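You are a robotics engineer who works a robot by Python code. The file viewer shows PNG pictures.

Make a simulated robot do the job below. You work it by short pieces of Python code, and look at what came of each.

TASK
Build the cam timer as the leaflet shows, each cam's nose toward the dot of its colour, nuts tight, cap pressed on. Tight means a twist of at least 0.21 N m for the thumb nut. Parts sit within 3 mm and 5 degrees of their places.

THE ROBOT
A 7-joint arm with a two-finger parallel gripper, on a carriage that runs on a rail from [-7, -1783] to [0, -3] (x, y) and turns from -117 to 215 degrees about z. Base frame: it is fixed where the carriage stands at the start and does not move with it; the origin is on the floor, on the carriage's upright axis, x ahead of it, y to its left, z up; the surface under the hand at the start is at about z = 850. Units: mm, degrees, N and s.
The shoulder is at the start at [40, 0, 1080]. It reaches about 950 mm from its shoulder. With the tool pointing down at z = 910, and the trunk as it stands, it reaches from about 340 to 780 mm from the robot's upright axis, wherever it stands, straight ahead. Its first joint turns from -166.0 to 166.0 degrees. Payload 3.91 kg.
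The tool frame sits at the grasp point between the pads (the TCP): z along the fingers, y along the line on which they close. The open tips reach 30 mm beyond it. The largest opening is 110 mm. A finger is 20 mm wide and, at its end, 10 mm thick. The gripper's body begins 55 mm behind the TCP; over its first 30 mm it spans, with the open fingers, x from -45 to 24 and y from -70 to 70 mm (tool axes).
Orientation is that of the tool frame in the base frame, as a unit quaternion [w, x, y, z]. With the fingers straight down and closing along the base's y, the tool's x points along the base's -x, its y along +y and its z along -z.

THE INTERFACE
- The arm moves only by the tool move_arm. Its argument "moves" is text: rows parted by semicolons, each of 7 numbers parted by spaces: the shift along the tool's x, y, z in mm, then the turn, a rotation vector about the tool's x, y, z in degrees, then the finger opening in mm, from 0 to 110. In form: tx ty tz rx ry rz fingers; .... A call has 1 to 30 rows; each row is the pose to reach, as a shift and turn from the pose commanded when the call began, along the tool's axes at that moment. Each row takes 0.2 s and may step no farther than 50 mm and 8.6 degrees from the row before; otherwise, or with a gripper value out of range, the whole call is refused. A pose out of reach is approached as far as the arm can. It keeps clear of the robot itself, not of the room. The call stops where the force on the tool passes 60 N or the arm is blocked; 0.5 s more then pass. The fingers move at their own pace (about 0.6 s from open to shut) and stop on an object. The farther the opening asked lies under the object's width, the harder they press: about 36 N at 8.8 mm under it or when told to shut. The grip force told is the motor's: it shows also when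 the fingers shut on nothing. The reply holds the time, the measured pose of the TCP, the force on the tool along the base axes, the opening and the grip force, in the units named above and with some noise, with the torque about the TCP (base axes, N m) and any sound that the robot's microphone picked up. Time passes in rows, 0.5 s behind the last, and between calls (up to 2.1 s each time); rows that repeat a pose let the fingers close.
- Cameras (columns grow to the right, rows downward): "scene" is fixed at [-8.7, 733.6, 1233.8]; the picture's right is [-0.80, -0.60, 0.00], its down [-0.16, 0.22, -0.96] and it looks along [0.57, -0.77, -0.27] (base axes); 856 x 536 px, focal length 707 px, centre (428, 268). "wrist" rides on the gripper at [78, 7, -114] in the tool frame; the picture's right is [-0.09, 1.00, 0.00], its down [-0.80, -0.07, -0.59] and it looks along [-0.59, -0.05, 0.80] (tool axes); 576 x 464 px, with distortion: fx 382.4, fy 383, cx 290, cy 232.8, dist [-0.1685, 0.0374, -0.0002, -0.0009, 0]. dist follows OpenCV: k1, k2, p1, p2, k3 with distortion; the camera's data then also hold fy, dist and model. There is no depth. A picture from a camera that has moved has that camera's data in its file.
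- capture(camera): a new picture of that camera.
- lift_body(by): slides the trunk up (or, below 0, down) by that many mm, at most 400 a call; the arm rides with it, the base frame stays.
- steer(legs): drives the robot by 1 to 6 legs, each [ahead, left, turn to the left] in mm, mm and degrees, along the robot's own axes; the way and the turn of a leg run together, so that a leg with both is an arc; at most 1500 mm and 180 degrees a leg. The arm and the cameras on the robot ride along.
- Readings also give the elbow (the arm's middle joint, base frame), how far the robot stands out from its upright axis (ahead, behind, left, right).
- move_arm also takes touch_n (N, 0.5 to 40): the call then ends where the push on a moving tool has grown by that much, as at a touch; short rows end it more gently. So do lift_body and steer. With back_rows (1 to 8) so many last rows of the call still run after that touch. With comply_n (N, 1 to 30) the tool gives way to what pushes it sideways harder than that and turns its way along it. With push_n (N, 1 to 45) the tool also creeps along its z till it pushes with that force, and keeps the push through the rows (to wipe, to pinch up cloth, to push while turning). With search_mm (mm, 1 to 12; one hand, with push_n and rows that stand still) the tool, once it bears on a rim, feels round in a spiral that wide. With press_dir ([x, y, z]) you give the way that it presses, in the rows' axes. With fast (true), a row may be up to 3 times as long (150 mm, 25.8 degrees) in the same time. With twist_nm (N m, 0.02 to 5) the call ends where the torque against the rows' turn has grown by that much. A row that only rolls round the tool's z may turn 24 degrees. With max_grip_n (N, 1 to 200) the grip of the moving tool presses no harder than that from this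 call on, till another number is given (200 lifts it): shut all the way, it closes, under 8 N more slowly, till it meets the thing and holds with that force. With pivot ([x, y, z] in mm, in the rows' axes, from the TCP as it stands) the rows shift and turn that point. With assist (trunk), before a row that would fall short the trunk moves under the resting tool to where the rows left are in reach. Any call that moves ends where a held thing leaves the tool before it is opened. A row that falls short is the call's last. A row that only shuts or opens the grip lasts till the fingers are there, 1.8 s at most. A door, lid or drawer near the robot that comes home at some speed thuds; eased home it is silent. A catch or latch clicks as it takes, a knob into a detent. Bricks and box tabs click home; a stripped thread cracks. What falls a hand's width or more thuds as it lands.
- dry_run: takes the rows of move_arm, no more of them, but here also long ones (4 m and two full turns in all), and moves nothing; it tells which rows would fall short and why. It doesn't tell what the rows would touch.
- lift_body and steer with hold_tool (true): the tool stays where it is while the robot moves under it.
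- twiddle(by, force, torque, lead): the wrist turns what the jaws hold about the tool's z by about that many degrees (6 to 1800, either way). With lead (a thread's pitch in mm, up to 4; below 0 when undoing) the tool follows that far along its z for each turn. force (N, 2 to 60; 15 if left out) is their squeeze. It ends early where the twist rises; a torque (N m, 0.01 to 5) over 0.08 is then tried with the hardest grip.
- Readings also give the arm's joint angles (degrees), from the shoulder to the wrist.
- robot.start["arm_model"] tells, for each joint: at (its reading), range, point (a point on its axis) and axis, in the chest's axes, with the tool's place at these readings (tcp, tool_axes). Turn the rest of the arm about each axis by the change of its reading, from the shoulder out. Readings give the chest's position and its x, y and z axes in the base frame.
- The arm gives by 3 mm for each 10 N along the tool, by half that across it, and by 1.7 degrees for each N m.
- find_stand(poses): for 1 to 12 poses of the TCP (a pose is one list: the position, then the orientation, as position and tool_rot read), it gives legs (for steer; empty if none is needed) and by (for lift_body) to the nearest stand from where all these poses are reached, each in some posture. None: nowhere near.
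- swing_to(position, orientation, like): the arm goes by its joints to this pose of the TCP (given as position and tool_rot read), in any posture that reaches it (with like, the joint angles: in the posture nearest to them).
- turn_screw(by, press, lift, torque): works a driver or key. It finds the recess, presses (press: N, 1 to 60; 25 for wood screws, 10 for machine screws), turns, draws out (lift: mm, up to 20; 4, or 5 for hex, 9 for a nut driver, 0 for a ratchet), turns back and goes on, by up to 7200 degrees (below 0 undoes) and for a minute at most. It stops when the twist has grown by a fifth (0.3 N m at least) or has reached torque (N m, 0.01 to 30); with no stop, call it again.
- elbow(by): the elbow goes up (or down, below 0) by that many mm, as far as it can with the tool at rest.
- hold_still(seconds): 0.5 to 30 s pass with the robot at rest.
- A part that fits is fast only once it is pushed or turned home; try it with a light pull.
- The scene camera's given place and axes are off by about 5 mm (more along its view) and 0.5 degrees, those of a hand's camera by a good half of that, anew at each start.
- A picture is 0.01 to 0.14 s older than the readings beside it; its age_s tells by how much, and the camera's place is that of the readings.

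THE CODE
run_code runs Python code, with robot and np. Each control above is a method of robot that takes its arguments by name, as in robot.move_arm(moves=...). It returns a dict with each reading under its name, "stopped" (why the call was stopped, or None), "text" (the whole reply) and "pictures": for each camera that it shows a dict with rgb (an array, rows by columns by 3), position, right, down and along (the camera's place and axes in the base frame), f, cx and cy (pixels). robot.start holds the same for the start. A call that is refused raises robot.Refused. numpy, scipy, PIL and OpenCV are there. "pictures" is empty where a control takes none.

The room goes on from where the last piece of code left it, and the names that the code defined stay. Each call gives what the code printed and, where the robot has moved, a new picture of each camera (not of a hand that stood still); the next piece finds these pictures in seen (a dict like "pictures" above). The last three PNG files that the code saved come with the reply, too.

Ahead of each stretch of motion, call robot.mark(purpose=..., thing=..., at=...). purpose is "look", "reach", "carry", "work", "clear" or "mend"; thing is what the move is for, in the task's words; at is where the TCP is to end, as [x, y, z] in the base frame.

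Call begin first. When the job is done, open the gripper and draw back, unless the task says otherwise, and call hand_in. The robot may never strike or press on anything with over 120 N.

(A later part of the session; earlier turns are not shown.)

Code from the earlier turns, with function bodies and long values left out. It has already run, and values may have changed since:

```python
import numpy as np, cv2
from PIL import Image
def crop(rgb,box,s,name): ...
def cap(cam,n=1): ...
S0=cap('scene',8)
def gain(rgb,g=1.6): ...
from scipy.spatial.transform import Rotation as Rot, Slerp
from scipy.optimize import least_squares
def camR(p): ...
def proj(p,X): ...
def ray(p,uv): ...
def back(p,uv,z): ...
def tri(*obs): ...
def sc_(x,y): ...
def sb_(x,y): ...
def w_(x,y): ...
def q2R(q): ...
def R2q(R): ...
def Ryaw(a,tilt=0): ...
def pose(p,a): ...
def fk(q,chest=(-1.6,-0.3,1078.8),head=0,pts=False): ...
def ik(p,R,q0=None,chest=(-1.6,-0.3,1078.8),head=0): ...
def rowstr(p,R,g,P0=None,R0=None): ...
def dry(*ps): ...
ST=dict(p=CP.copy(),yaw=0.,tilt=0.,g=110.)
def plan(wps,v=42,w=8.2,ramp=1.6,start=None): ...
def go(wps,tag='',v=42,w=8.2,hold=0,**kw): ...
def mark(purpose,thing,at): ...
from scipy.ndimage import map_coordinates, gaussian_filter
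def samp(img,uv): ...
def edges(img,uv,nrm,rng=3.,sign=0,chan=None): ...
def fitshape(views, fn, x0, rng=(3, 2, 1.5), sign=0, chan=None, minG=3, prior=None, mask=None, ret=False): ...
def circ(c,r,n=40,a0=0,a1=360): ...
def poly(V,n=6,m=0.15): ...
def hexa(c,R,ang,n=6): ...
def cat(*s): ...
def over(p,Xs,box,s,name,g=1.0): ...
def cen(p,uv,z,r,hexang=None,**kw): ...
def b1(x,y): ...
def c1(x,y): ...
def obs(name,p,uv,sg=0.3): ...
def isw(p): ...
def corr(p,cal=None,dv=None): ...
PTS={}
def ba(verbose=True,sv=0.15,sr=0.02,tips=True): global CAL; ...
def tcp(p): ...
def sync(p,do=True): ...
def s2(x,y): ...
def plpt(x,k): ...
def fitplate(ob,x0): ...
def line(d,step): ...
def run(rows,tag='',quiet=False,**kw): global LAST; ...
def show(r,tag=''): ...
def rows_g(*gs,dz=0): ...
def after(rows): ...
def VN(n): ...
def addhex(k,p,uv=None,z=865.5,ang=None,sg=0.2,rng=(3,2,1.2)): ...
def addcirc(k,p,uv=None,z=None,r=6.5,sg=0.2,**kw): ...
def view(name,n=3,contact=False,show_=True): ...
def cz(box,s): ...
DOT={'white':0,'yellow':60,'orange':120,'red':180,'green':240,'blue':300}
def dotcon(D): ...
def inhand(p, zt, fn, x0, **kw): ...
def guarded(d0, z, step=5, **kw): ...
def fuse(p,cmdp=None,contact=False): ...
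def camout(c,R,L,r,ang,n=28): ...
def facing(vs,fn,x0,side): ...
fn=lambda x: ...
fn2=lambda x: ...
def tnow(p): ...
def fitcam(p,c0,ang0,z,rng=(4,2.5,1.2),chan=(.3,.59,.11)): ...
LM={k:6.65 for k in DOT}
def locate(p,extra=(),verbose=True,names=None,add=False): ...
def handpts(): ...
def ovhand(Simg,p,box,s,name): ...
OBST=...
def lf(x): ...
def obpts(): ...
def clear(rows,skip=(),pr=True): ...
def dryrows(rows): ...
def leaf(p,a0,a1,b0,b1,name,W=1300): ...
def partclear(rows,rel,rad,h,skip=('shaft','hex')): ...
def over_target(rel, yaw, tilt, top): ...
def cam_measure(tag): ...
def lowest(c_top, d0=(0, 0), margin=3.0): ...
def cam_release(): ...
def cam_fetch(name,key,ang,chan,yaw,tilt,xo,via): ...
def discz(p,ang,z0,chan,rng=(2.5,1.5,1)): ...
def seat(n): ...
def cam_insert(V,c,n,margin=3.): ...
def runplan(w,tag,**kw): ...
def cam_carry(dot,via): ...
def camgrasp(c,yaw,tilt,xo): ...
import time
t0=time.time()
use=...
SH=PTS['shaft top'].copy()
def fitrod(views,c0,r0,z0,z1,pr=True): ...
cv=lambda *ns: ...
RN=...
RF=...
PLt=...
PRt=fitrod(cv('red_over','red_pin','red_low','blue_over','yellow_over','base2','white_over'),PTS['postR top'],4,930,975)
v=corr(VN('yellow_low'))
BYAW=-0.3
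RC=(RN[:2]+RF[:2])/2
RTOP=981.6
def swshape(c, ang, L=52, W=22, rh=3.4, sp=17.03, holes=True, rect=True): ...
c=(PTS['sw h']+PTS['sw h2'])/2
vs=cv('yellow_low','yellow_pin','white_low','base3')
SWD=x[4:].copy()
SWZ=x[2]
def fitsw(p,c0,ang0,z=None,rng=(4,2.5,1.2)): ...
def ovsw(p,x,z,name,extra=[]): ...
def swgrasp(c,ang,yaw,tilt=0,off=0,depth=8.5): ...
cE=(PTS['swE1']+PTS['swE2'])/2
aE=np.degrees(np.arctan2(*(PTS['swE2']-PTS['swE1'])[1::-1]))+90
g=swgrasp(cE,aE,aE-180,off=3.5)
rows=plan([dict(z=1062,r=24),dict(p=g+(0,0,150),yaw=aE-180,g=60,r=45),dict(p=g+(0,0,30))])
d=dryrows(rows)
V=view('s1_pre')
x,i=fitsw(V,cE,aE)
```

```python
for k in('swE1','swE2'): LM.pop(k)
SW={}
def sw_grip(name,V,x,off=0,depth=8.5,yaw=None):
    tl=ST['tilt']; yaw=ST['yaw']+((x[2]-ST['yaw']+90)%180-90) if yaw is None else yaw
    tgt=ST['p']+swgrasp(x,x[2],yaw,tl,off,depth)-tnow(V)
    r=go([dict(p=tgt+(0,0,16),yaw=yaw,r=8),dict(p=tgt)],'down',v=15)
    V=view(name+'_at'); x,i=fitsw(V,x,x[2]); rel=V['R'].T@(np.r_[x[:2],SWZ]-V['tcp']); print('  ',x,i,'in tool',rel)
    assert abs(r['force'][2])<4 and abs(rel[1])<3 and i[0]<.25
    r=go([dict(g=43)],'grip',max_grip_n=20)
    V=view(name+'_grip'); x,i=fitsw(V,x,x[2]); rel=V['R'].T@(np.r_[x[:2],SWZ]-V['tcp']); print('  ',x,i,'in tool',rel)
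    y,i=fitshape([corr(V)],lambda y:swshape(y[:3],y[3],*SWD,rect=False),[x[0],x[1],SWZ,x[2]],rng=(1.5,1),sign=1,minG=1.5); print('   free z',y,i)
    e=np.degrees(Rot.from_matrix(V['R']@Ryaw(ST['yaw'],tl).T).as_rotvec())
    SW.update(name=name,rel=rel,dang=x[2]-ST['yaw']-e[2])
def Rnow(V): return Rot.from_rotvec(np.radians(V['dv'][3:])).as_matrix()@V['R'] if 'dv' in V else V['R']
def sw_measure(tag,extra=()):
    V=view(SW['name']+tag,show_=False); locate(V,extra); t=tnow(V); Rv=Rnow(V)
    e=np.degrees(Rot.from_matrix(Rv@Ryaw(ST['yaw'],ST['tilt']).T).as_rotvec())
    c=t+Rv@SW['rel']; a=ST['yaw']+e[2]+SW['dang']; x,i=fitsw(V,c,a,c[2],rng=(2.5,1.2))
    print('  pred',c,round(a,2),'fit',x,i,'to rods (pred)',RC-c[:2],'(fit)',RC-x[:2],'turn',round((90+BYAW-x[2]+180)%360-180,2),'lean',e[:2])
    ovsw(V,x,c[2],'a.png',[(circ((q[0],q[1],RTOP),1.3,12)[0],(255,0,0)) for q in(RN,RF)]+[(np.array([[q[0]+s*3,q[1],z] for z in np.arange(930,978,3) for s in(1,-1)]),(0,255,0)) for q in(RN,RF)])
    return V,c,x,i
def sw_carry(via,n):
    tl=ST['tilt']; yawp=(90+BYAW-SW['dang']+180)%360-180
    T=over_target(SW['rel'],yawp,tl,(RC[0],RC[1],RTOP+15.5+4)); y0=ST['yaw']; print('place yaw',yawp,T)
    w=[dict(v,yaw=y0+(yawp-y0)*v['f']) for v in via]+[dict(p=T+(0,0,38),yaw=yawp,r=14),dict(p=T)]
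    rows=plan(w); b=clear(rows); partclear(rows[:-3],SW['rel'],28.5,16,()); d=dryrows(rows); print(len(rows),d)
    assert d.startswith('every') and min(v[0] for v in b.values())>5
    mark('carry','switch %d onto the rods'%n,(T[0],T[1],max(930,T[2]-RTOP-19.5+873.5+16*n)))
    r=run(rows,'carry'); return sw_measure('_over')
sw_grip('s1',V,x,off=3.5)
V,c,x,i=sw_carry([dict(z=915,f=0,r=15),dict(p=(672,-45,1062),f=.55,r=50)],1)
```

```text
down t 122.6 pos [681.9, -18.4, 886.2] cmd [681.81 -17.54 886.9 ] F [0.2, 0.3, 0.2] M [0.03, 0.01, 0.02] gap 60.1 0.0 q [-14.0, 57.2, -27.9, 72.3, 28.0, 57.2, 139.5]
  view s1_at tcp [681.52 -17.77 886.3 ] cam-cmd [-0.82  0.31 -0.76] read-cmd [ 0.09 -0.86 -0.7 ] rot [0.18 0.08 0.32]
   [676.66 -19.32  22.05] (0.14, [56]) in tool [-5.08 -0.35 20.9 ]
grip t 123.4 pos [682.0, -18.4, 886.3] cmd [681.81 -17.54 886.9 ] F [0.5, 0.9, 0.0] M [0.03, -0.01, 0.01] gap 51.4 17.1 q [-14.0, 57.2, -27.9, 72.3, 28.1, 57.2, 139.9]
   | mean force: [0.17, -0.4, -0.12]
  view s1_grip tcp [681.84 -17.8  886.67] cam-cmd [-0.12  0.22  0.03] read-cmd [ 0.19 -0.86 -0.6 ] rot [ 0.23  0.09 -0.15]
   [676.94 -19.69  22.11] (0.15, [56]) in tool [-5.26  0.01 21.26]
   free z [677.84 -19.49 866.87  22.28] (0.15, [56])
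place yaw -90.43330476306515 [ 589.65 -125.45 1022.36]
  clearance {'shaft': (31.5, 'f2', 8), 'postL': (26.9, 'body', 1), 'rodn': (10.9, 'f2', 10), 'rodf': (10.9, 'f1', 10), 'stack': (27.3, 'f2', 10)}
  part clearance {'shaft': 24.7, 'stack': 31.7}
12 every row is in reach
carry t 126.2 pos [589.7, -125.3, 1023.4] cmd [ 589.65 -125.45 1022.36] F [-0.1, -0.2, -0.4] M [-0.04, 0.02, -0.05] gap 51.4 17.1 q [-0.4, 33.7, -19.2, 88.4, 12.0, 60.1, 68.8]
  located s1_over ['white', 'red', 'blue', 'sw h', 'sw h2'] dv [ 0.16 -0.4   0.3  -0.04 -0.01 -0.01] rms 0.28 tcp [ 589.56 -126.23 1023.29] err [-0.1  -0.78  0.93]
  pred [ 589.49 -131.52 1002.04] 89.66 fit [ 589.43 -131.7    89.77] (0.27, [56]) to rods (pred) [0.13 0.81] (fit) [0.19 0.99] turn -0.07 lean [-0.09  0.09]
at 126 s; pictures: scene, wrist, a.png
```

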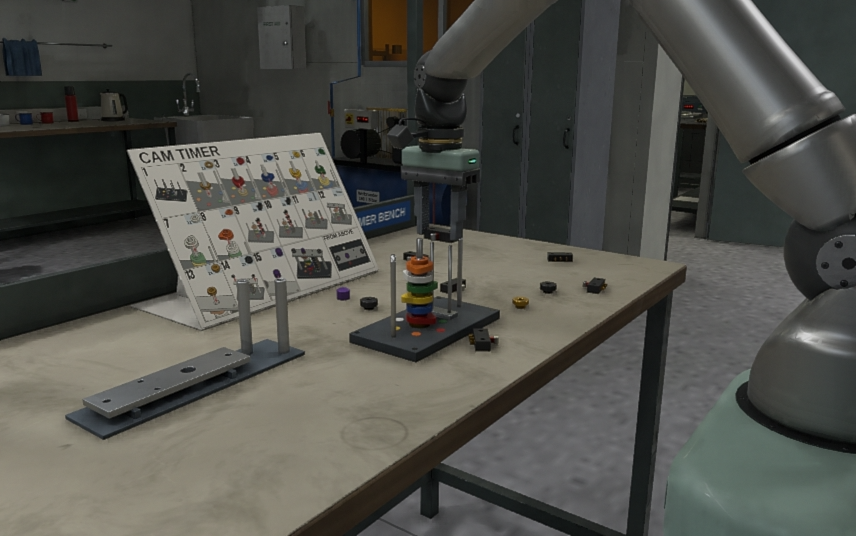

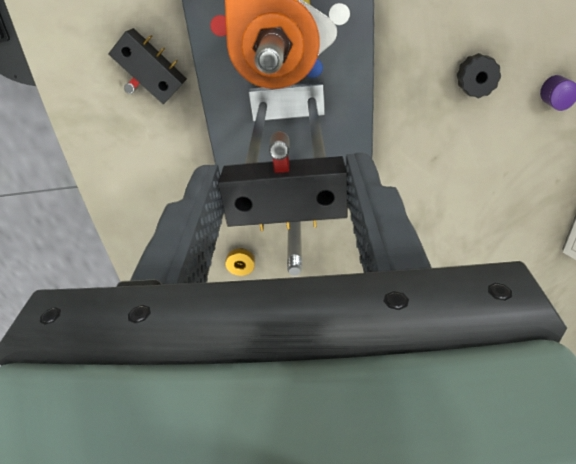

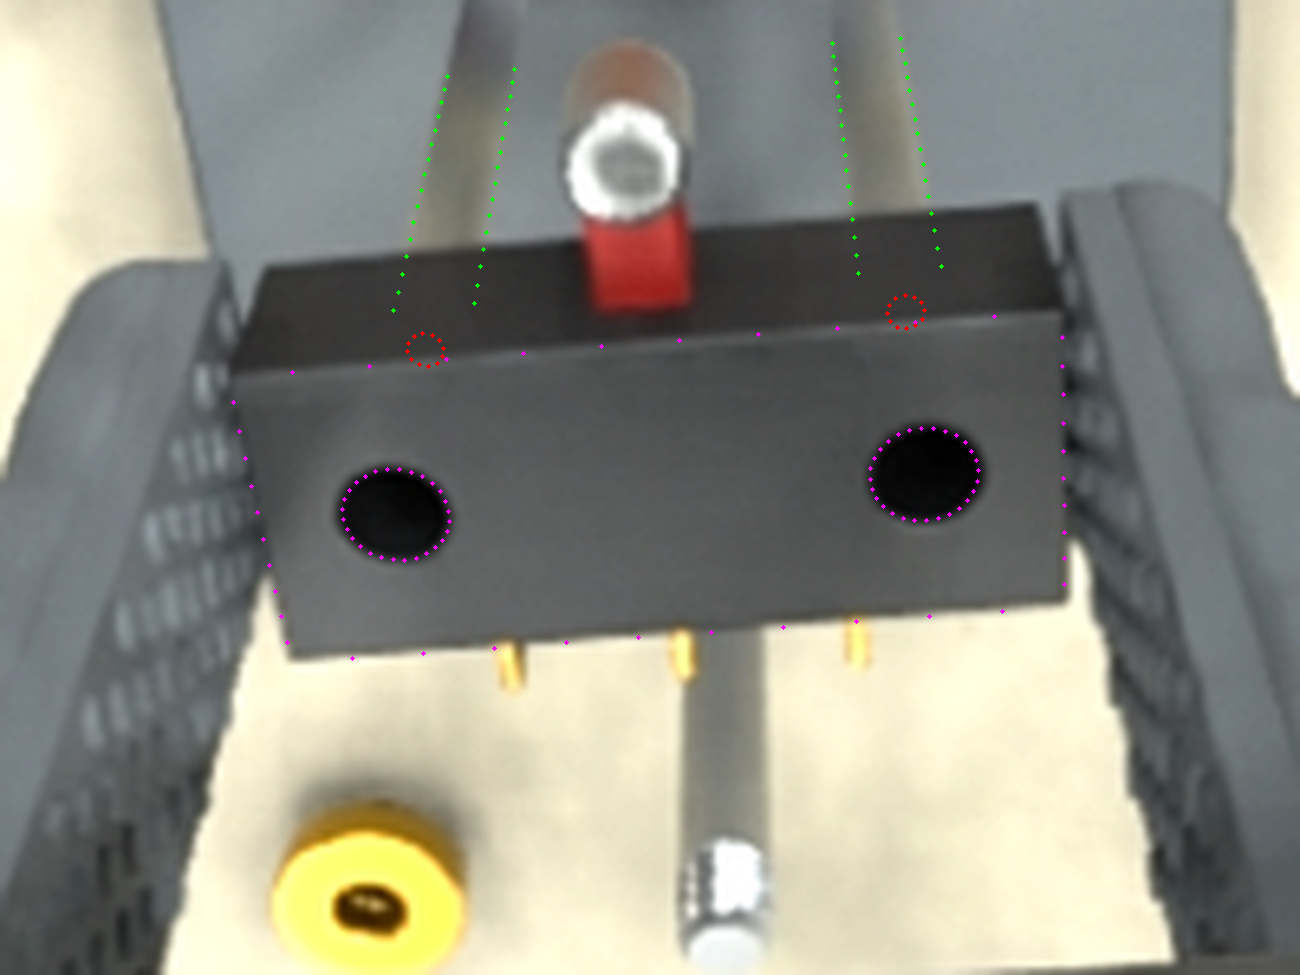

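```python
def fitsw3(p,c0,ang0,rng=(2.5,1.2,1)):
    y,i=fitshape([corr(p)],lambda y:swshape(y[:3],y[3],SWD[0],SWD[1],y[4],SWD[3],rect=False),[*c0,ang0,3.5],rng=rng,sign=1,minG=1.5); return y,i
for n in('s1_pre','s1_grip','s1_over'):
    v=VN(n); y,i=fitsw3(v,(*x[:2],c[2]) if n=='s1_over' else (677.2,-19.2,865.6),x[2] if n=='s1_over' else 22.2); print(n,y,i,Rnow(v).T@(y[:3]-tnow(v)))
SW['rel']=Rnow(V).T@(y[:3]-tnow(V)); d=RC-y[:2]; print(d)
def sw_seat(n): return 873.5+16*n
def sw_insert(V,y,n):
    d=RC-y[:2]; da=(90+BYAW-y[3]+180)%360-180; da=da if abs(da)>.3 else 0; z0=ST['p'][2]; top=y[2]
    s=np.r_[ST['p'],ST['yaw'],ST['tilt'],60.]; s[:2]+=d
    for zl in np.arange(z0,900,-1.):
        s[2]=zl-1; b=clear(s[None],pr=False)
        if min(v[0] for v in b.values())<2.2: break
    z=max(zl,z0+(sw_seat(n)+.3-top)); print('  lowest',zl,'seat',z0+(sw_seat(n)-top))
    z1=z0-(top-15.5-RTOP)-6
    a=guarded((*d,0,da),z1,step=2.5); b=guarded((*d,0,da),z,step=5); b=b[b[:,2]<z1-1]
    r=run(np.vstack([a,b]),'slide',touch_n=5)
    V=view(SW['name']+'_low',contact=bool(r['stopped']),show_=False); locate(V); c=tnow(V)+Rnow(V)@SW['rel']; print('  top of switch',c,'above seat',c[2]-sw_seat(n))
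    return r,V,c
r,V,c=sw_insert(V,y,1)
```

```text
s1_pre [677.76 -18.85 865.73  22.16   3.49] (0.08, [56]) [-2.43  0.47 51.18]
s1_grip [677.61 -19.54 866.51  22.22   3.53] (0.07, [56]) [-4.57  0.12 20.16]
s1_over [ 589.54 -130.91 1003.3    89.75    3.59] (0.06, [56]) [-4.65  0.05 20.  ]
[0.09 0.2 ]
  lowest 929.36421287712 seat 908.5660375493841
slide t 131.0 pos [589.1, -126.0, 929.9] cmd [ 589.74 -125.25  929.36] F [-1.0, -0.5, 1.2] M [0.02, -0.01, 0.02] gap 51.4 16.5 q [0.8, 40.8, -17.2, 92.5, 14.8, 49.0, 66.8]
  located s1_low ['white', 'sw h', 'sw h2'] dv [-0.08 -0.36  0.22 -0.02  0.   -0.05] rms 0.18 tcp [ 589.42 -125.78  929.93] err [-0.32 -0.53  0.57]
  top of switch [ 589.38 -130.45  909.94] above seat 20.43557046084709
at 131 s; pictures: scene, wrist
```

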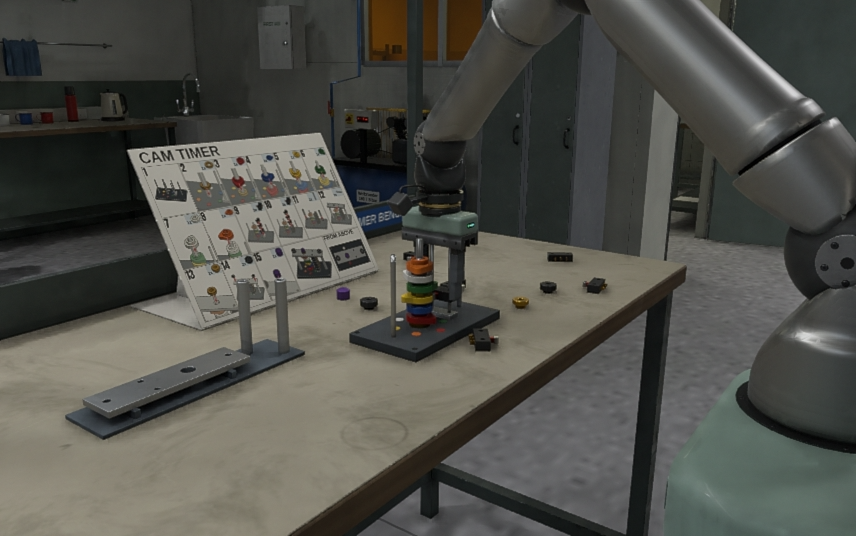

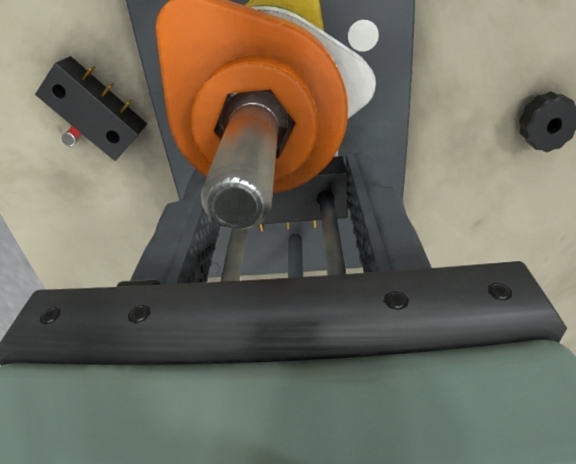

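```python
def sw_release(n):
    mark('clear','switch %d'%n,(ST['p'][0],ST['p'][1],1040))
    r=run(rows_g(54,62),'release',quiet=True); V=view(SW['name']+'_rel',show_=False); S=cap('scene',3)
    crop(gain(S['rgb'],2),(385,235,505,350),7,'c.png')
sw_release(1)
Sc=corr(S0); im=gain(S0['rgb'],2.2)
tiles=[]
for b in((575,270,620,300),(538,242,583,272),(394,242,439,272),(432,271,477,301)):
    tiles.append(np.array(Image.fromarray(im).crop(b).resize((720,480),Image.LANCZOS)))
Image.fromarray(np.vstack([np.hstack(tiles[:2]),np.hstack(tiles[2:])])).save('a.png')
v=VN('red_over'); fz=cz((30,120),6); h=[back(corr(v),fz(179,573),SWZ),back(corr(v),fz(358,556),SWZ)]; print(h)
xD,i=fitsw(v,(h[0]+h[1])/2,180); print(xD,i)
v=VN('red_pin'); print(fitsw(v,xD,xD[2]))
```

```text
[array([ 676.52, -313.97,  865.4 ]), array([ 678.14, -280.4 ,  865.4 ])]
[ 677.53 -297.02  176.94] (0.29, [56])
(array([ 677.42, -297.  ,  176.94]), (0.29, [56]))
at 132 s; pictures: scene, wrist, c.png, a.png
```

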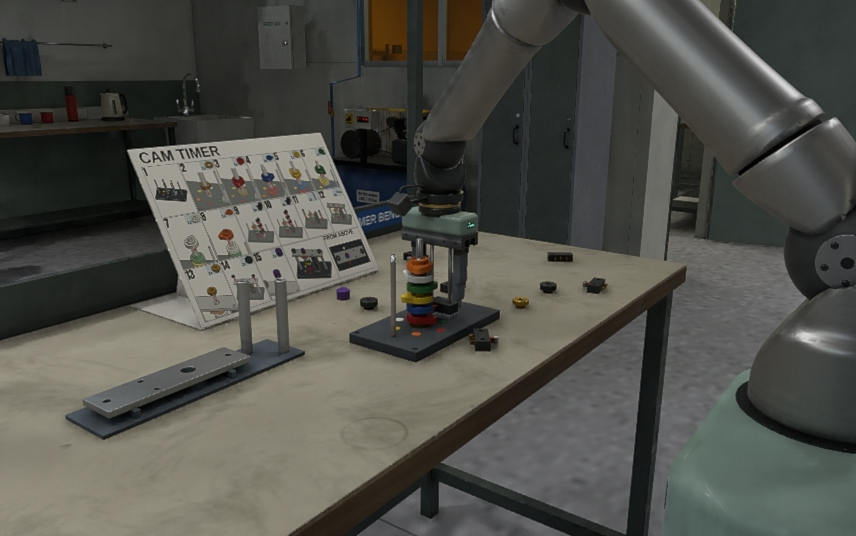

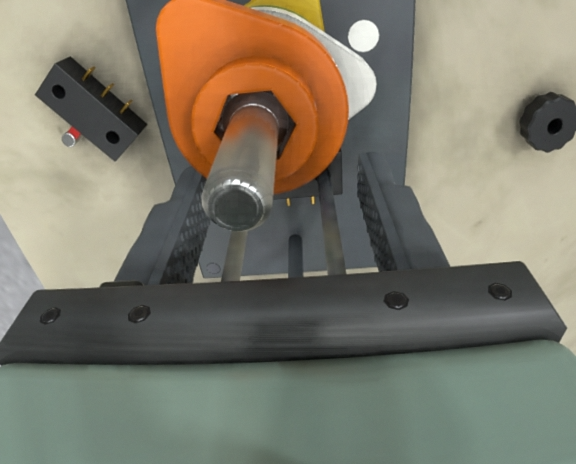

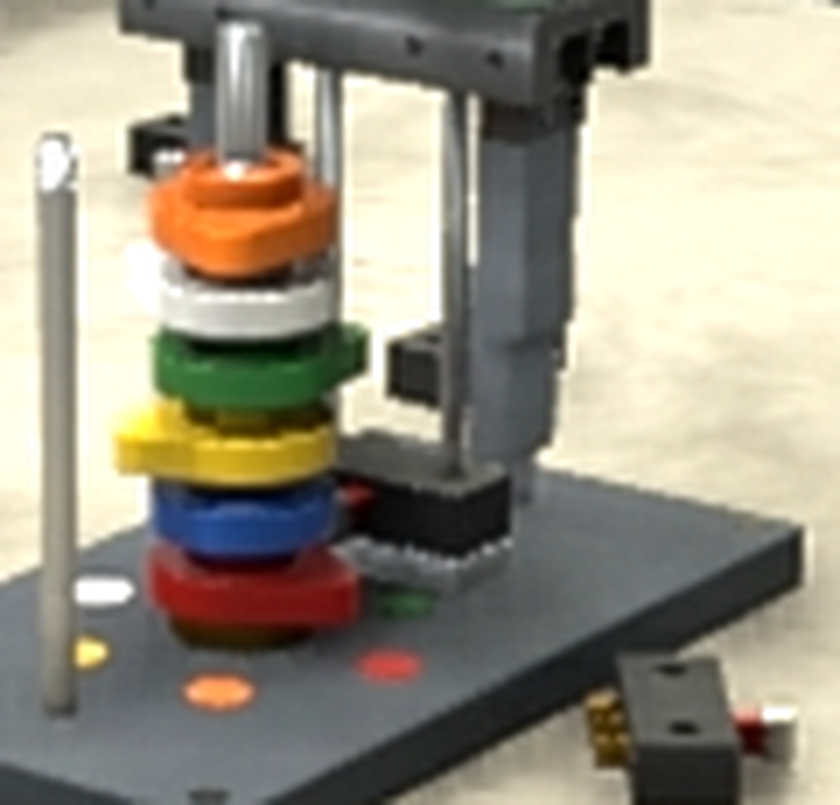

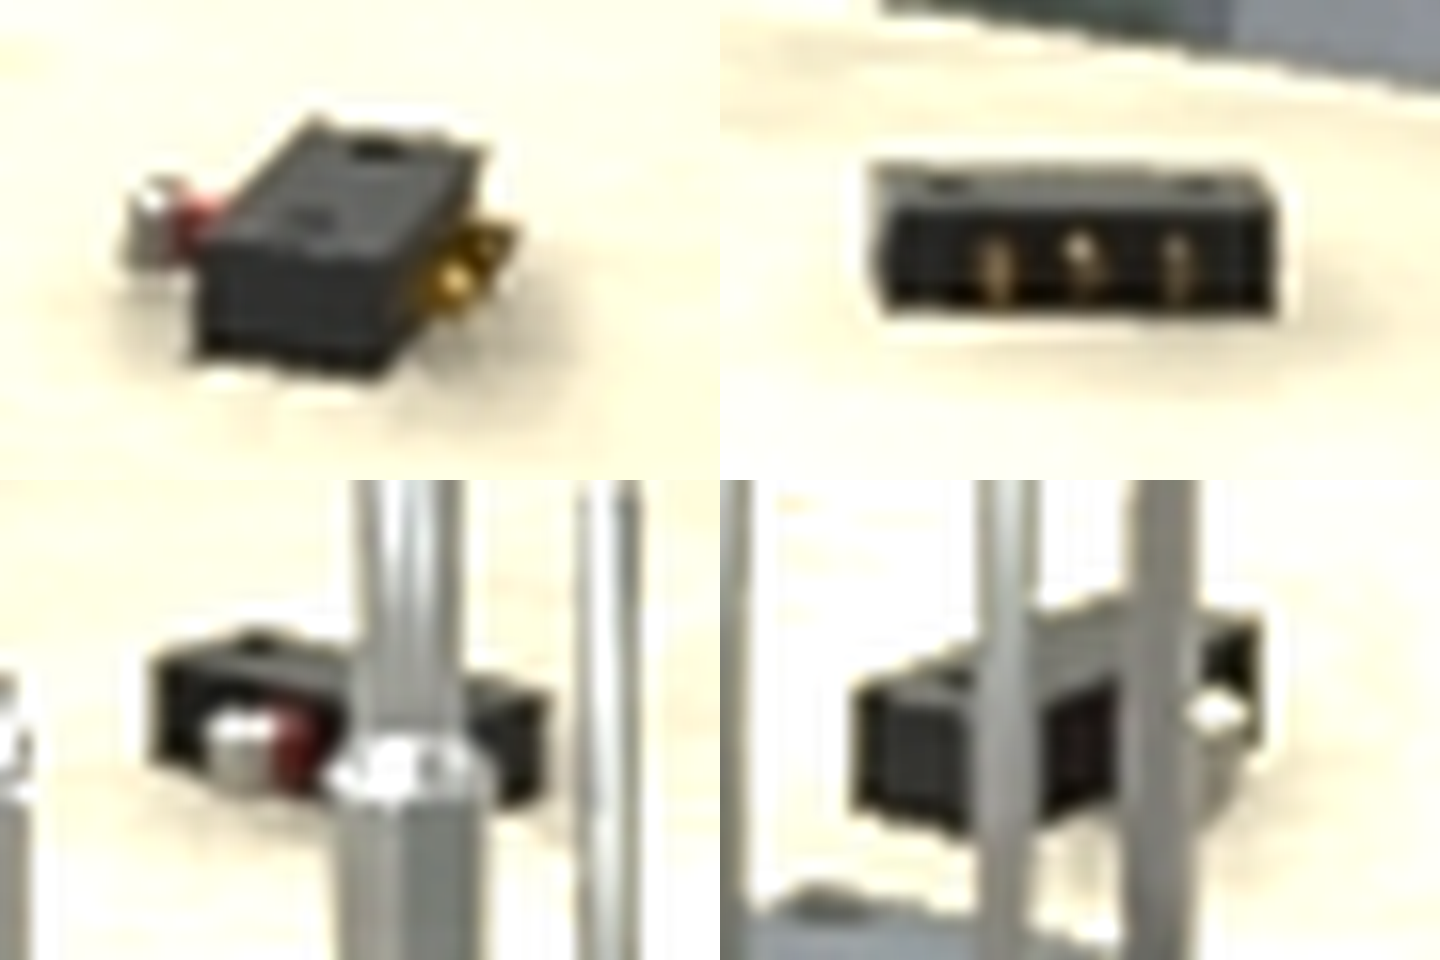

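```python
def swpt(x,a,b,dz=0):
    u=np.array([np.cos(np.radians(x[2])),np.sin(np.radians(x[2])),0]); w=np.array([-u[1],u[0],0]); return np.array([x[0],x[1],SWZ+dz])+a*u+b*w
def fitsc(ob,org,x0):
    f=lambda x:np.concatenate([proj(Sc,swpt(x,*k))[0]-(np.array(uv)/16+org-.5) for k,uv in ob]); s=least_squares(f,x0); print(s.x,s.fun.round(1)); return s.x
xA=fitsc([((11,26),(200,250)),((-11,26),(385,262)),((-11,-26),(485,148)),((11,-26),(312,122)),((0,17),(310,218)),((0,-17),(376,150)),((11,26,-15.5),(195,362)),((-11,26,-15.5),(380,378))],np.array([575,270]),[480,-450,10])
xB=fitsc([((-11,26),(165,208)),((-11,-26),(555,207)),((11,-26),(538,172)),((11,26),(150,165)),((0,17),(225,186)),((0,-17),(477,186)),((-11,26,-15.5),(165,315)),((-11,-26,-15.5),(555,315))],np.array([538,242]),[620,-600,-60])
xC=fitsc([((11,-26),(152,180)),((11,-26,-15.5),(152,285)),((-11,26),(548,215)),((-11,26,-15.5),(548,315)),((-11,-26),(260,152)),((0,-17),(255,165)),((0,17),(495,205)),((25,0,-3),(238,240))],np.array([394,242]),[860,-410,100])
print(fitsc([((11,-26),(132,210)),((11,-26,-15.5),(132,328)),((11,26),(540,140))],np.array([432,271]),[677,-297,177]))
for nm,x in(('A',xA),('B',xB),('C',xC),('D',xD)): print(nm,x,np.hypot(*x[:2]),np.degrees(np.arctan2(x[1],x[0])))
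```

```text
[ 466.54 -454.5    10.17] [-0.2 -1.   0.4 -0.1  0.4 -0.3 -0.6 -0.2  0.1  0.5  0.2  0.  -0.5  0.2  0.1  0.8]
[ 612.48 -604.48  -55.69] [ 0.1 -0.3  0.5  0.1 -0.1 -0.3 -0.4 -0.2 -0.1 -0.2  0.3  0.1 -0.3  0.1  0.1  0.5]
[ 853.17 -418.72   88.56] [-0.  -0.3  0.   0.2  1.1 -0.7  1.1  0.2 -0.2 -0.6  0.1  0.3 -2.2  0.3  0.   0.6]
[ 686.26 -300.25  151.98] [ 0.1 -0.6  0.1  0.2 -0.2  0.4]
[ 686.26 -300.25  151.98]
A [ 466.54 -454.5    10.17] 651.3248817564908 -44.25117073848163
B [ 612.48 -604.48  -55.69] 860.5403585347659 -44.62345372242988
C [ 853.17 -418.72   88.56] 950.3802123567997 -26.14089967222238
D [ 677.53 -297.02  176.94] 739.7762809810129 -23.672023385131595
at 132 s; pictures: none, as the robot has not moved
```

```python
def coarse_sw(p,x0,span=14,dang=12):
    pc=corr(p); g=gaussian_filter(p['rgb'].astype(float).mean(-1),1.0); best=None
    ring=np.vstack([circ((0,0,0),5.6,8)[0]]); inn=np.vstack([[0,0,0],circ((0,0,0),1.8,4)[0]])
    X,Y=np.meshgrid(np.arange(-span,span+.1,.7),np.arange(-span,span+.1,.7)); C=np.c_[X.ravel()+x0[0],Y.ravel()+x0[1],np.full(X.size,SWZ)]
    def val(P): u=proj(pc,P.reshape(-1,3)); return map_coordinates(g,[u[:,1],u[:,0]],order=1,mode='nearest').reshape(P.shape[:2])
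    for a in np.arange(x0[2]-dang,x0[2]+dang+.1,2):
        w=np.array([-np.sin(np.radians(a)),np.cos(np.radians(a)),0]); sc=[]
        for s in(1,-1):
            H=C+s*17*w; ro=val(H[:,None]+ring[None]); sc.append(np.log(ro.min(1)+8)-np.log(val(H[:,None]+inn[None]).mean(1)+8))
        sc=np.minimum(*sc); k=sc.argmax()
        if best is None or sc[k]>best[0]: best=(sc[k],np.array([C[k,0],C[k,1],a]))
    return best
def sw_reach(name,n,x0,yaw,via,off=0,hpre=30):
    g=swgrasp(x0,x0[2],yaw,0,off)
    rows=plan(via+[dict(p=g+(0,0,hpre+45),yaw=yaw,tilt=0,g=64,r=35),dict(p=g+(0,0,hpre))]); b=clear(rows,skip=('stack',)); d=dryrows(rows); print(len(rows),d)
    assert d.startswith('every') and min(v[0] for v in b.values())>2
    mark('reach','switch %d'%n,g)
    r=run(rows,'to switch'); V=view(name+'_pre'); sc,x=coarse_sw(V,x0); x,i=fitsw(V,x,x[2],rng=(2.5,1.2)); print('  found',sc,x,i,'moved',x-x0); ovsw(V,x,SWZ,'b.png')
    assert sc>.4 and i[0]<.3 and i[1][0]>45
    return V,x
def sw_grip(name,V,x,off=0,depth=8.5,yaw=None):
    tl=ST['tilt']; yaw=ST['yaw']+((x[2]-ST['yaw']+90)%180-90) if yaw is None else yaw
    tgt=ST['p']+swgrasp(x,x[2],yaw,tl,off,depth)-tnow(V)
    r=go([dict(p=tgt+(0,0,16),yaw=yaw,g=61,r=8),dict(p=tgt)],'down',v=15)
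    V=view(name+'_at'); sc,x=coarse_sw(V,x,4,2); x,i=fitsw(V,x,x[2],rng=(2.5,1.2)); rel=V['R'].T@(np.r_[x[:2],SWZ]-V['tcp']); print('  ',x,i,'in tool',rel)
    assert abs(r['force'][2])<4 and abs(rel[1])<3 and i[0]<.35 and sc>.4
    r=go([dict(g=43)],'grip',max_grip_n=20)
    V=view(name+'_grip'); x,i=fitsw(V,x,x[2]); y,i=fitsw3(V,(x[0],x[1],SWZ),x[2]); rel=V['R'].T@(y[:3]-V['tcp']); print('  ',y,i,'in tool',rel)
    e=np.degrees(Rot.from_matrix(V['R']@Ryaw(ST['yaw'],tl).T).as_rotvec())
    SW.update(name=name,rel=rel,dang=y[3]-ST['yaw']-e[2])
def sw_go(V,c,x,n):
    y,i=fitsw3(V,(x[0],x[1],c[2]),x[2]); print('  3d fit',y,i,'vs pred',y[:3]-c)
    if i[0]<.2 and np.linalg.norm(y[:3]-c)<1: y[:3]=(y[:3]+c)/2
    else: print('  check!'); return
    if np.linalg.norm(RC-y[:2])>3: print('  far off'); return
    SW['rel']=Rnow(V).T@(y[:3]-tnow(V)); return sw_insert(V,y,n)
for k in('sw h','sw h2'): LM.pop(k)
x0=np.array([492.17,-96.63,-143.57])
V,x=sw_reach('s2',2,x0,36.4,[dict(z=1052,r=24),dict(p=(510,-108,1040),yaw=-5,r=40)],off=3)
sw_grip('s2',V,x,off=3)
V,c,x,i=sw_carry([dict(z=915,f=0,r=15),dict(p=(505,-104,1062),f=.6,r=50)],2)
```

```text
clearance {'shaft': (18.9, 'f1', 6), 'hex': (32.9, 'body', 0), 'postR': (13.0, 'body', 0), 'rodn': (10.9, 'f2', 1), 'rodf': (11.0, 'f1', 0)}
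21 every row is in reach
to switch t 136.5 pos [490.9, -98.1, 917.5] cmd [489.76 -98.41 916.9 ] F [0.6, -0.7, -0.9] M [0.0, 0.02, 0.03] gap 63.7 0.0 q [16.6, 29.5, 5.2, 114.9, -4.2, 35.8, -44.8]
  view s2_pre tcp [490.2  -98.54 916.91] cam-cmd [-0.06 -0.64 -0.58] read-cmd [1.14 0.31 0.6 ] rot [ 0.07  0.02 -0.28]
  found 1.9365614034713747 [ 492.48  -97.13 -143.46] (0.28, [56]) moved [ 0.31 -0.5   0.11]
down t 137.8 pos [490.2, -100.2, 885.6] cmd [489.63 -98.78 886.89] F [-0.6, 0.2, -0.5] M [0.03, -0.02, 0.01] gap 61.7 0.1 q [16.5, 33.2, 4.8, 115.1, -4.8, 31.9, -44.8]
  view s2_at tcp [490.05 -99.55 886.09] cam-cmd [ 0.45 -0.46 -0.68] read-cmd [ 0.57 -1.42 -1.29] rot [ 0.17  0.01 -0.08]
   [ 491.92  -96.83 -143.29] (0.45, [56]) in tool [-3.09  1.02 20.7 ]
Traceback (most recent call last):
  File "code52", line 41, in <module>
    sw_grip('s2',V,x,off=3)
    ~~~~~~~^^^^^^^^^^^^^^^^
  File "code52", line 27, in sw_grip
    assert abs(r['force'][2])<4 and abs(rel[1])<3 and i[0]<.35 and sc>.4
           ^^^^^^^^^^^^^^^^^^^^^^^^^^^^^^^^^^^^^^^^^^^^^^^^^^^^^^^^^^^^^
AssertionError
at 138 s; pictures: scene, wrist, b.png
```

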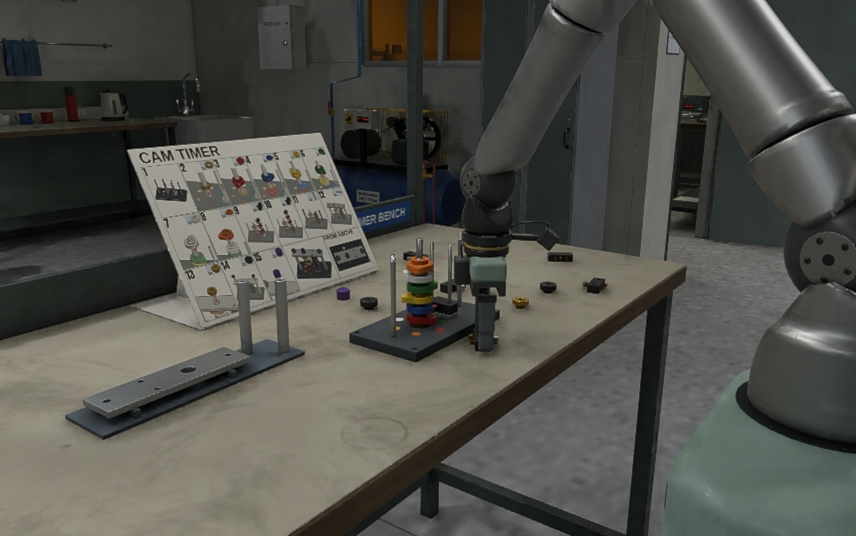

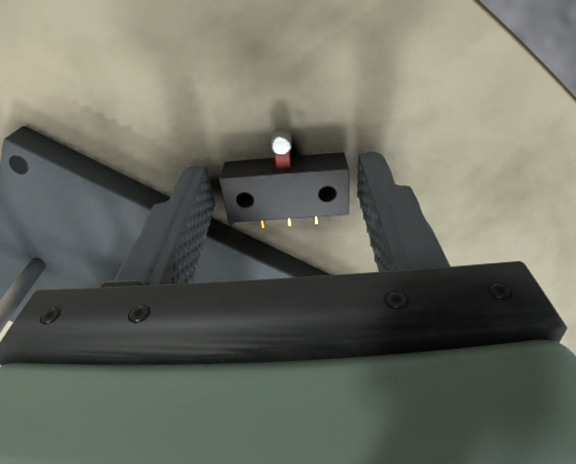

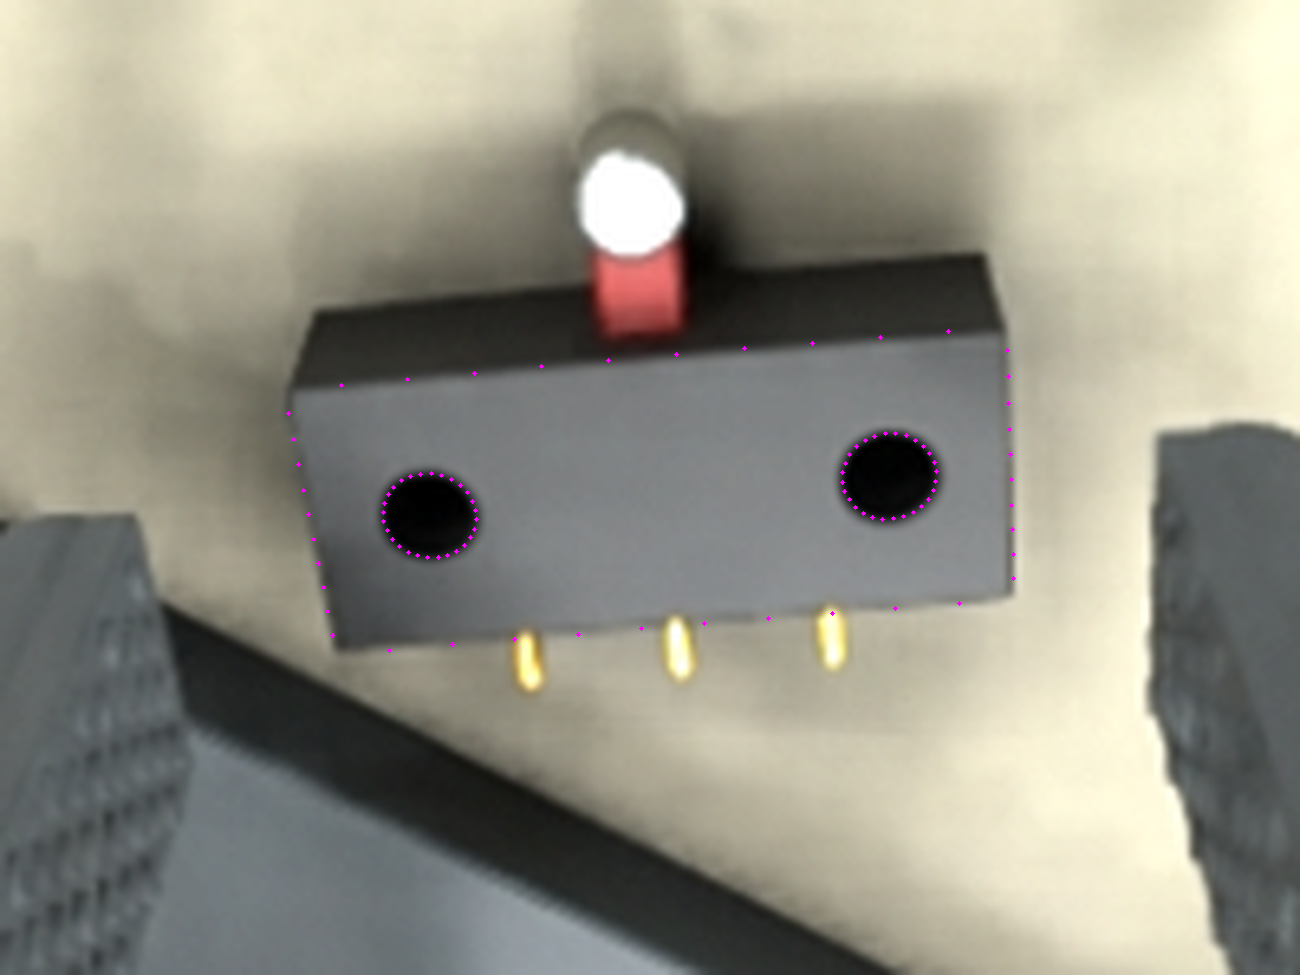

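```python
def fitsw(p,c0,ang0,z=None,rng=(4,2.5,1.2)):
    z=SWZ if z is None else z
    x,i=fitshape([corr(p)],lambda x:swshape((x[0],x[1],z),x[2],SWD[0],SWD[1],x[3],SWD[3],rect=False),[c0[0],c0[1],ang0,3.55],rng=rng,sign=1,minG=1.5); return x[:3],i
def sw_close(name,x):
    tl=ST['tilt']; r=go([dict(g=43)],'grip',max_grip_n=20)
    V=view(name+'_grip'); x,i=fitsw(V,x,x[2]); y,i=fitsw3(V,(x[0],x[1],SWZ),x[2]); rel=V['R'].T@(y[:3]-V['tcp']); print('  ',y,i,'in tool',rel)
    e=np.degrees(Rot.from_matrix(V['R']@Ryaw(ST['yaw'],tl).T).as_rotvec())
    SW.update(name=name,rel=rel,dang=y[3]-ST['yaw']-e[2]); assert i[0]<.2 and r['finger_gap']>48
sw_close('s2',np.array([491.92,-96.83,-143.29]))
V,c,x,i=sw_carry([dict(z=915,f=0,r=15),dict(p=(505,-104,1062),f=.6,r=50)],2)
out=sw_go(V,c,x,2)
```

```text
grip t 138.7 pos [490.1, -100.2, 885.7] cmd [489.63 -98.78 886.89] F [-0.3, 1.8, 1.0] M [-0.02, -0.01, 0.0] gap 51.5 16.8 q [16.5, 33.2, 4.8, 115.1, -4.8, 31.9, -44.8]
   | mean force: [0.06, -0.28, 0.07]
  view s2_grip tcp [489.98 -99.55 886.17] cam-cmd [ 0.37 -0.47 -0.56] read-cmd [ 0.47 -1.42 -1.19] rot [ 0.17 -0.   -0.09]
   [ 492.42  -97.5   865.32 -143.66    3.66] (0.07, [56]) in tool [-3.14  0.15 20.86]
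place yaw -90.18560863146269 [ 589.49 -127.57 1021.96]
  clearance {'shaft': (36.5, 'f1', 13), 'rodn': (10.5, 'f2', 17), 'rodf': (10.4, 'f1', 17), 'stack': (19.8, 'body', 0)}
  part clearance {'shaft': 31.2, 'stack': 33.4}
19 every row is in reach
carry t 142.9 pos [589.5, -126.6, 1021.4] cmd [ 589.49 -127.57 1021.96] F [-0.6, -0.6, 0.0] M [0.03, -0.01, 0.04] gap 51.5 16.9 q [-0.9, 33.9, -20.0, 88.5, 12.6, 59.7, 67.7]
  located s2_over ['white', 'red'] dv [ 0.3  -0.55 -0.16 -0.04 -0.03  0.01] rms 0.38 tcp [ 590.17 -127.49 1021.7 ] err [ 0.68  0.08 -0.27]
  pred [ 590.35 -130.72 1000.85] -270.14 fit [ 590.33 -130.8  -270.06] (0.1, [56]) to rods (pred) [-0.72  0.01] (fit) [-0.7   0.09] turn -0.24 lean [-0.25 -0.1 ]
  3d fit [ 590.34 -130.72 1000.98 -270.06    3.6 ] (0.09, [56]) vs pred [-0.01  0.    0.13]
  lowest 928.960829170411 seat 926.5465430399424
slide t 147.5 pos [589.1, -128.3, 929.2] cmd [ 588.78 -127.55  928.96] F [2.5, 1.2, 0.6] M [0.05, -0.04, 0.01] gap 51.5 17.3 q [0.5, 40.8, -17.9, 92.8, 15.5, 48.6, 65.4]
  located s2_low ['white'] dv [ 0.29 -0.01  0.05 -0.   -0.02  0.  ] rms 0.08 tcp [ 589.01 -128.05  929.54] err [ 0.23 -0.5   0.58]
  top of switch [ 589.21 -131.23  908.75] above seat 3.2507866833542494
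at 148 s; pictures: scene, wrist, a.png
```

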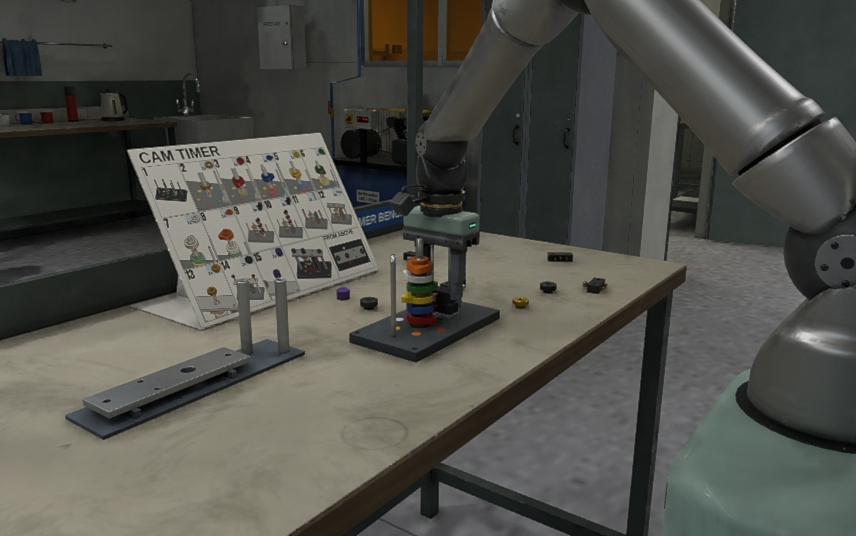

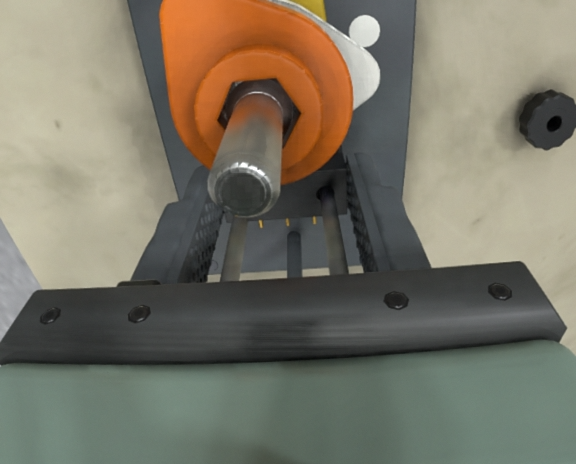

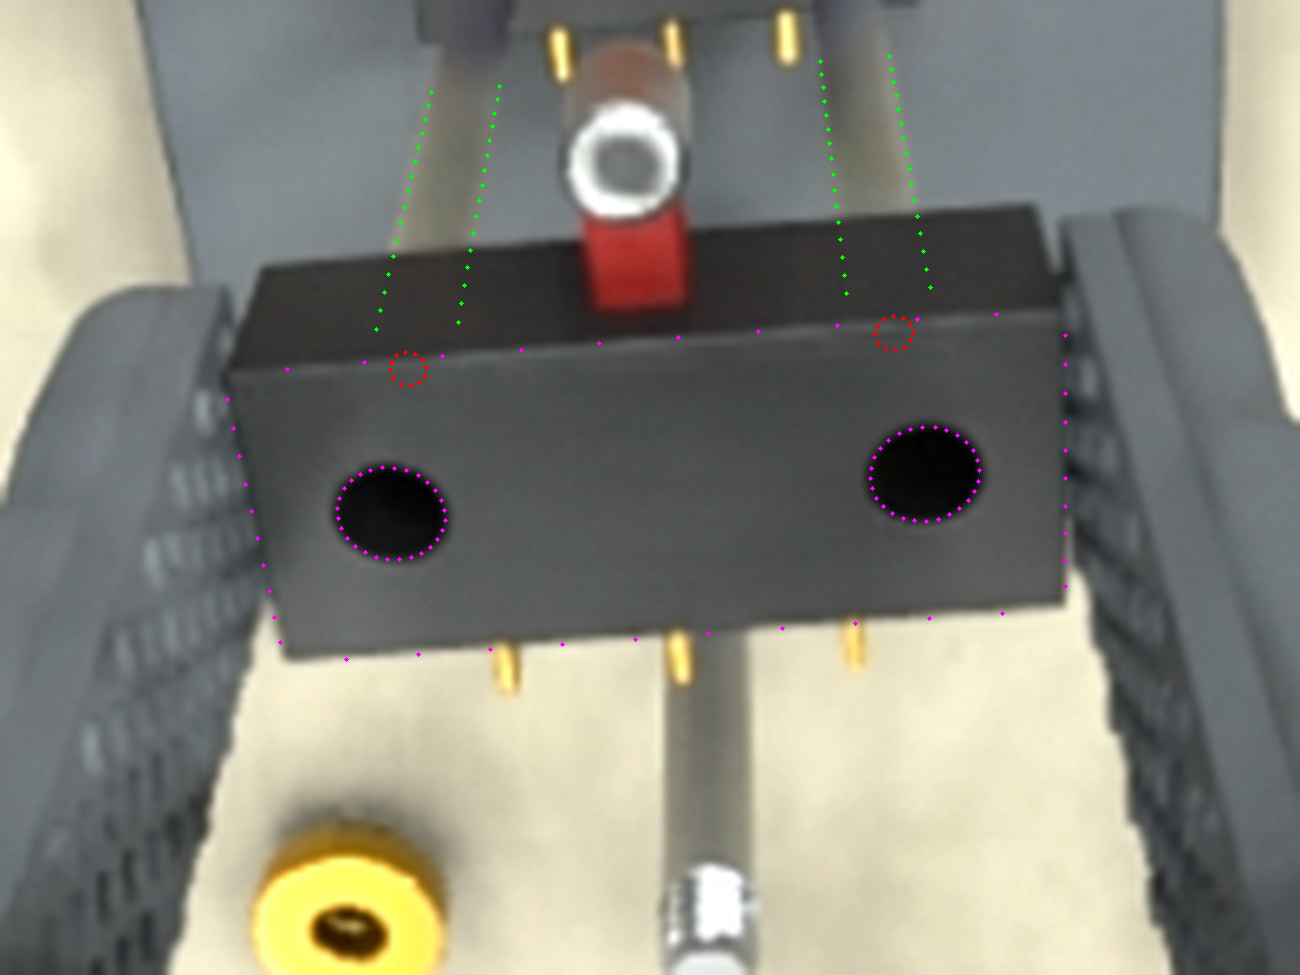

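```python
def sw_grip(name,V,x,off=0,depth=8.5,yaw=None):
    tl=ST['tilt']; yaw=ST['yaw']+((x[2]-ST['yaw']+90)%180-90) if yaw is None else yaw
    tgt=ST['p']+swgrasp(x,x[2],yaw,tl,off,depth)-tnow(V)
    r=go([dict(p=tgt+(0,0,16),yaw=yaw,g=61,r=8),dict(p=tgt)],'down',v=15)
    V=view(name+'_at'); sc,x=coarse_sw(V,x,4,2); x,i=fitsw(V,x,x[2],rng=(2.5,1.2)); rel=V['R'].T@(np.r_[x[:2],SWZ]-V['tcp']); print('  ',x,i,'in tool',rel)
    assert abs(r['force'][2])<4 and abs(rel[1])<3 and i[0]<.4 and sc>.4
    sw_close(name,x)
LM['nut2']=4.15
sw_release(2)
V,x=sw_reach('s3',3,xD,-3,[dict(z=1055,r=24),dict(p=(660,-255,1040),yaw=-25,r=50)],off=2)
sw_grip('s3',V,x,off=2)
V,c,x,i=sw_carry([dict(z=915,f=0,r=15),dict(p=(660,-260,1062),f=.5,r=60)],3)
out=sw_go(V,c,x,3)
```

```text
clearance {'shaft': (23.0, 'body', 0), 'hex': (34.2, 'body', 0), 'postR': (11.4, 'body', 0), 'rodn': (11.8, 'f2', 0), 'rodf': (10.1, 'f1', 1)}
16 every row is in reach
to switch t 151.9 pos [674.6, -295.0, 916.1] cmd [ 675.53 -296.91  916.9 ] F [0.6, 0.1, -0.3] M [0.04, 0.02, 0.0] gap 63.4 0.0 q [24.3, 62.2, -1.8, 50.3, 1.8, 67.5, -23.0]
  view s3_pre tcp [ 675.09 -295.85  915.77] cam-cmd [-0.16  0.68 -1.96] read-cmd [-0.93  1.91 -0.8 ] rot [0.05 0.04 0.19]
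  found 1.7338360241258304 [ 677.97 -296.38  177.33] (0.14, [56]) moved [0.44 0.64 0.39]
down t 153.0 pos [676.7, -295.9, 887.5] cmd [ 676.42 -297.35  888.03] F [0.3, 0.3, 0.1] M [0.0, 0.0, -0.01] gap 61.5 0.1 q [24.3, 64.9, -1.7, 49.6, 1.8, 65.7, -22.9]
  view s3_at tcp [ 676.72 -296.71  887.01] cam-cmd [ 0.45  0.13 -1.97] read-cmd [ 0.28  1.45 -0.53] rot [ 0.12  0.09 -0.16]
   [ 676.92 -296.14  177.21] (0.11, [56]) in tool [-0.21  0.53 21.61]
grip t 154.0 pos [676.8, -295.8, 887.5] cmd [ 676.42 -297.35  888.03] F [0.5, 0.3, -0.2] M [-0.03, 0.01, 0.01] gap 51.5 18.5 q [24.3, 64.9, -1.8, 49.6, 1.8, 65.7, -22.9]
   | mean force: [-0.22, -0.11, -0.26]
  view s3_grip tcp [ 676.76 -296.62  887.01] cam-cmd [ 0.45  0.23 -1.97] read-cmd [ 0.38  1.55 -0.53] rot [ 0.12  0.09 -0.16]
   [ 677.09 -296.49  865.03  177.16    3.53] (0.08, [56]) in tool [-0.36  0.11 21.97]
place yaw -90.28377681635207 [ 589.52 -130.35 1023.07]
  clearance {'rodn': (11.6, 'f2', 12), 'rodf': (11.6, 'f1', 12), 'stack': (30.6, 'f1', 12)}
  part clearance {'postR': 35.3}
14 every row is in reach
carry t 157.3 pos [589.0, -129.9, 1022.5] cmd [ 589.52 -130.35 1023.07] F [-0.3, -0.7, 0.3] M [0.02, -0.02, 0.0] gap 51.5 17.7 q [-0.2, 33.7, -19.5, 88.5, 12.3, 60.1, 67.8]
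  located s3_over ['red', 'nut2'] dv [ 0.18 -0.39 -0.3  -0.03 -0.02 -0.07] rms 0.46 tcp [ 588.26 -130.57 1022.47] err [-1.25 -0.22 -0.61]
  pred [ 588.29 -130.96 1000.49] 89.79 fit [ 588.17 -130.98   90.04] (0.1, [56]) to rods (pred) [1.34 0.25] (fit) [1.45 0.27] turn -0.34 lean [-0.08  0.23]
  3d fit [ 588.18 -130.91 1000.62   90.04    3.59] (0.1, [56]) vs pred [-0.1   0.05  0.13]
  lowest 929.0749445181195 seat 944.0173443116544
slide t 161.2 pos [590.6, -129.5, 944.9] cmd [ 590.91 -130.12  944.32] F [-1.1, -0.6, -0.1] M [-0.01, 0.06, 0.02] gap 51.5 18.1 q [0.8, 39.9, -18.0, 91.5, 14.6, 51.2, 66.6]
  located s3_low ['white', 'nut2'] dv [-0.03  0.03  0.07 -0.   -0.   -0.03] rms 0.22 tcp [ 590.28 -130.29  944.79] err [-0.63 -0.17  0.48]
  top of switch [ 590.18 -130.65  922.88] above seat 1.3815078866429076
at 161 s; pictures: scene, wrist, c.png, b.png, a.png
```

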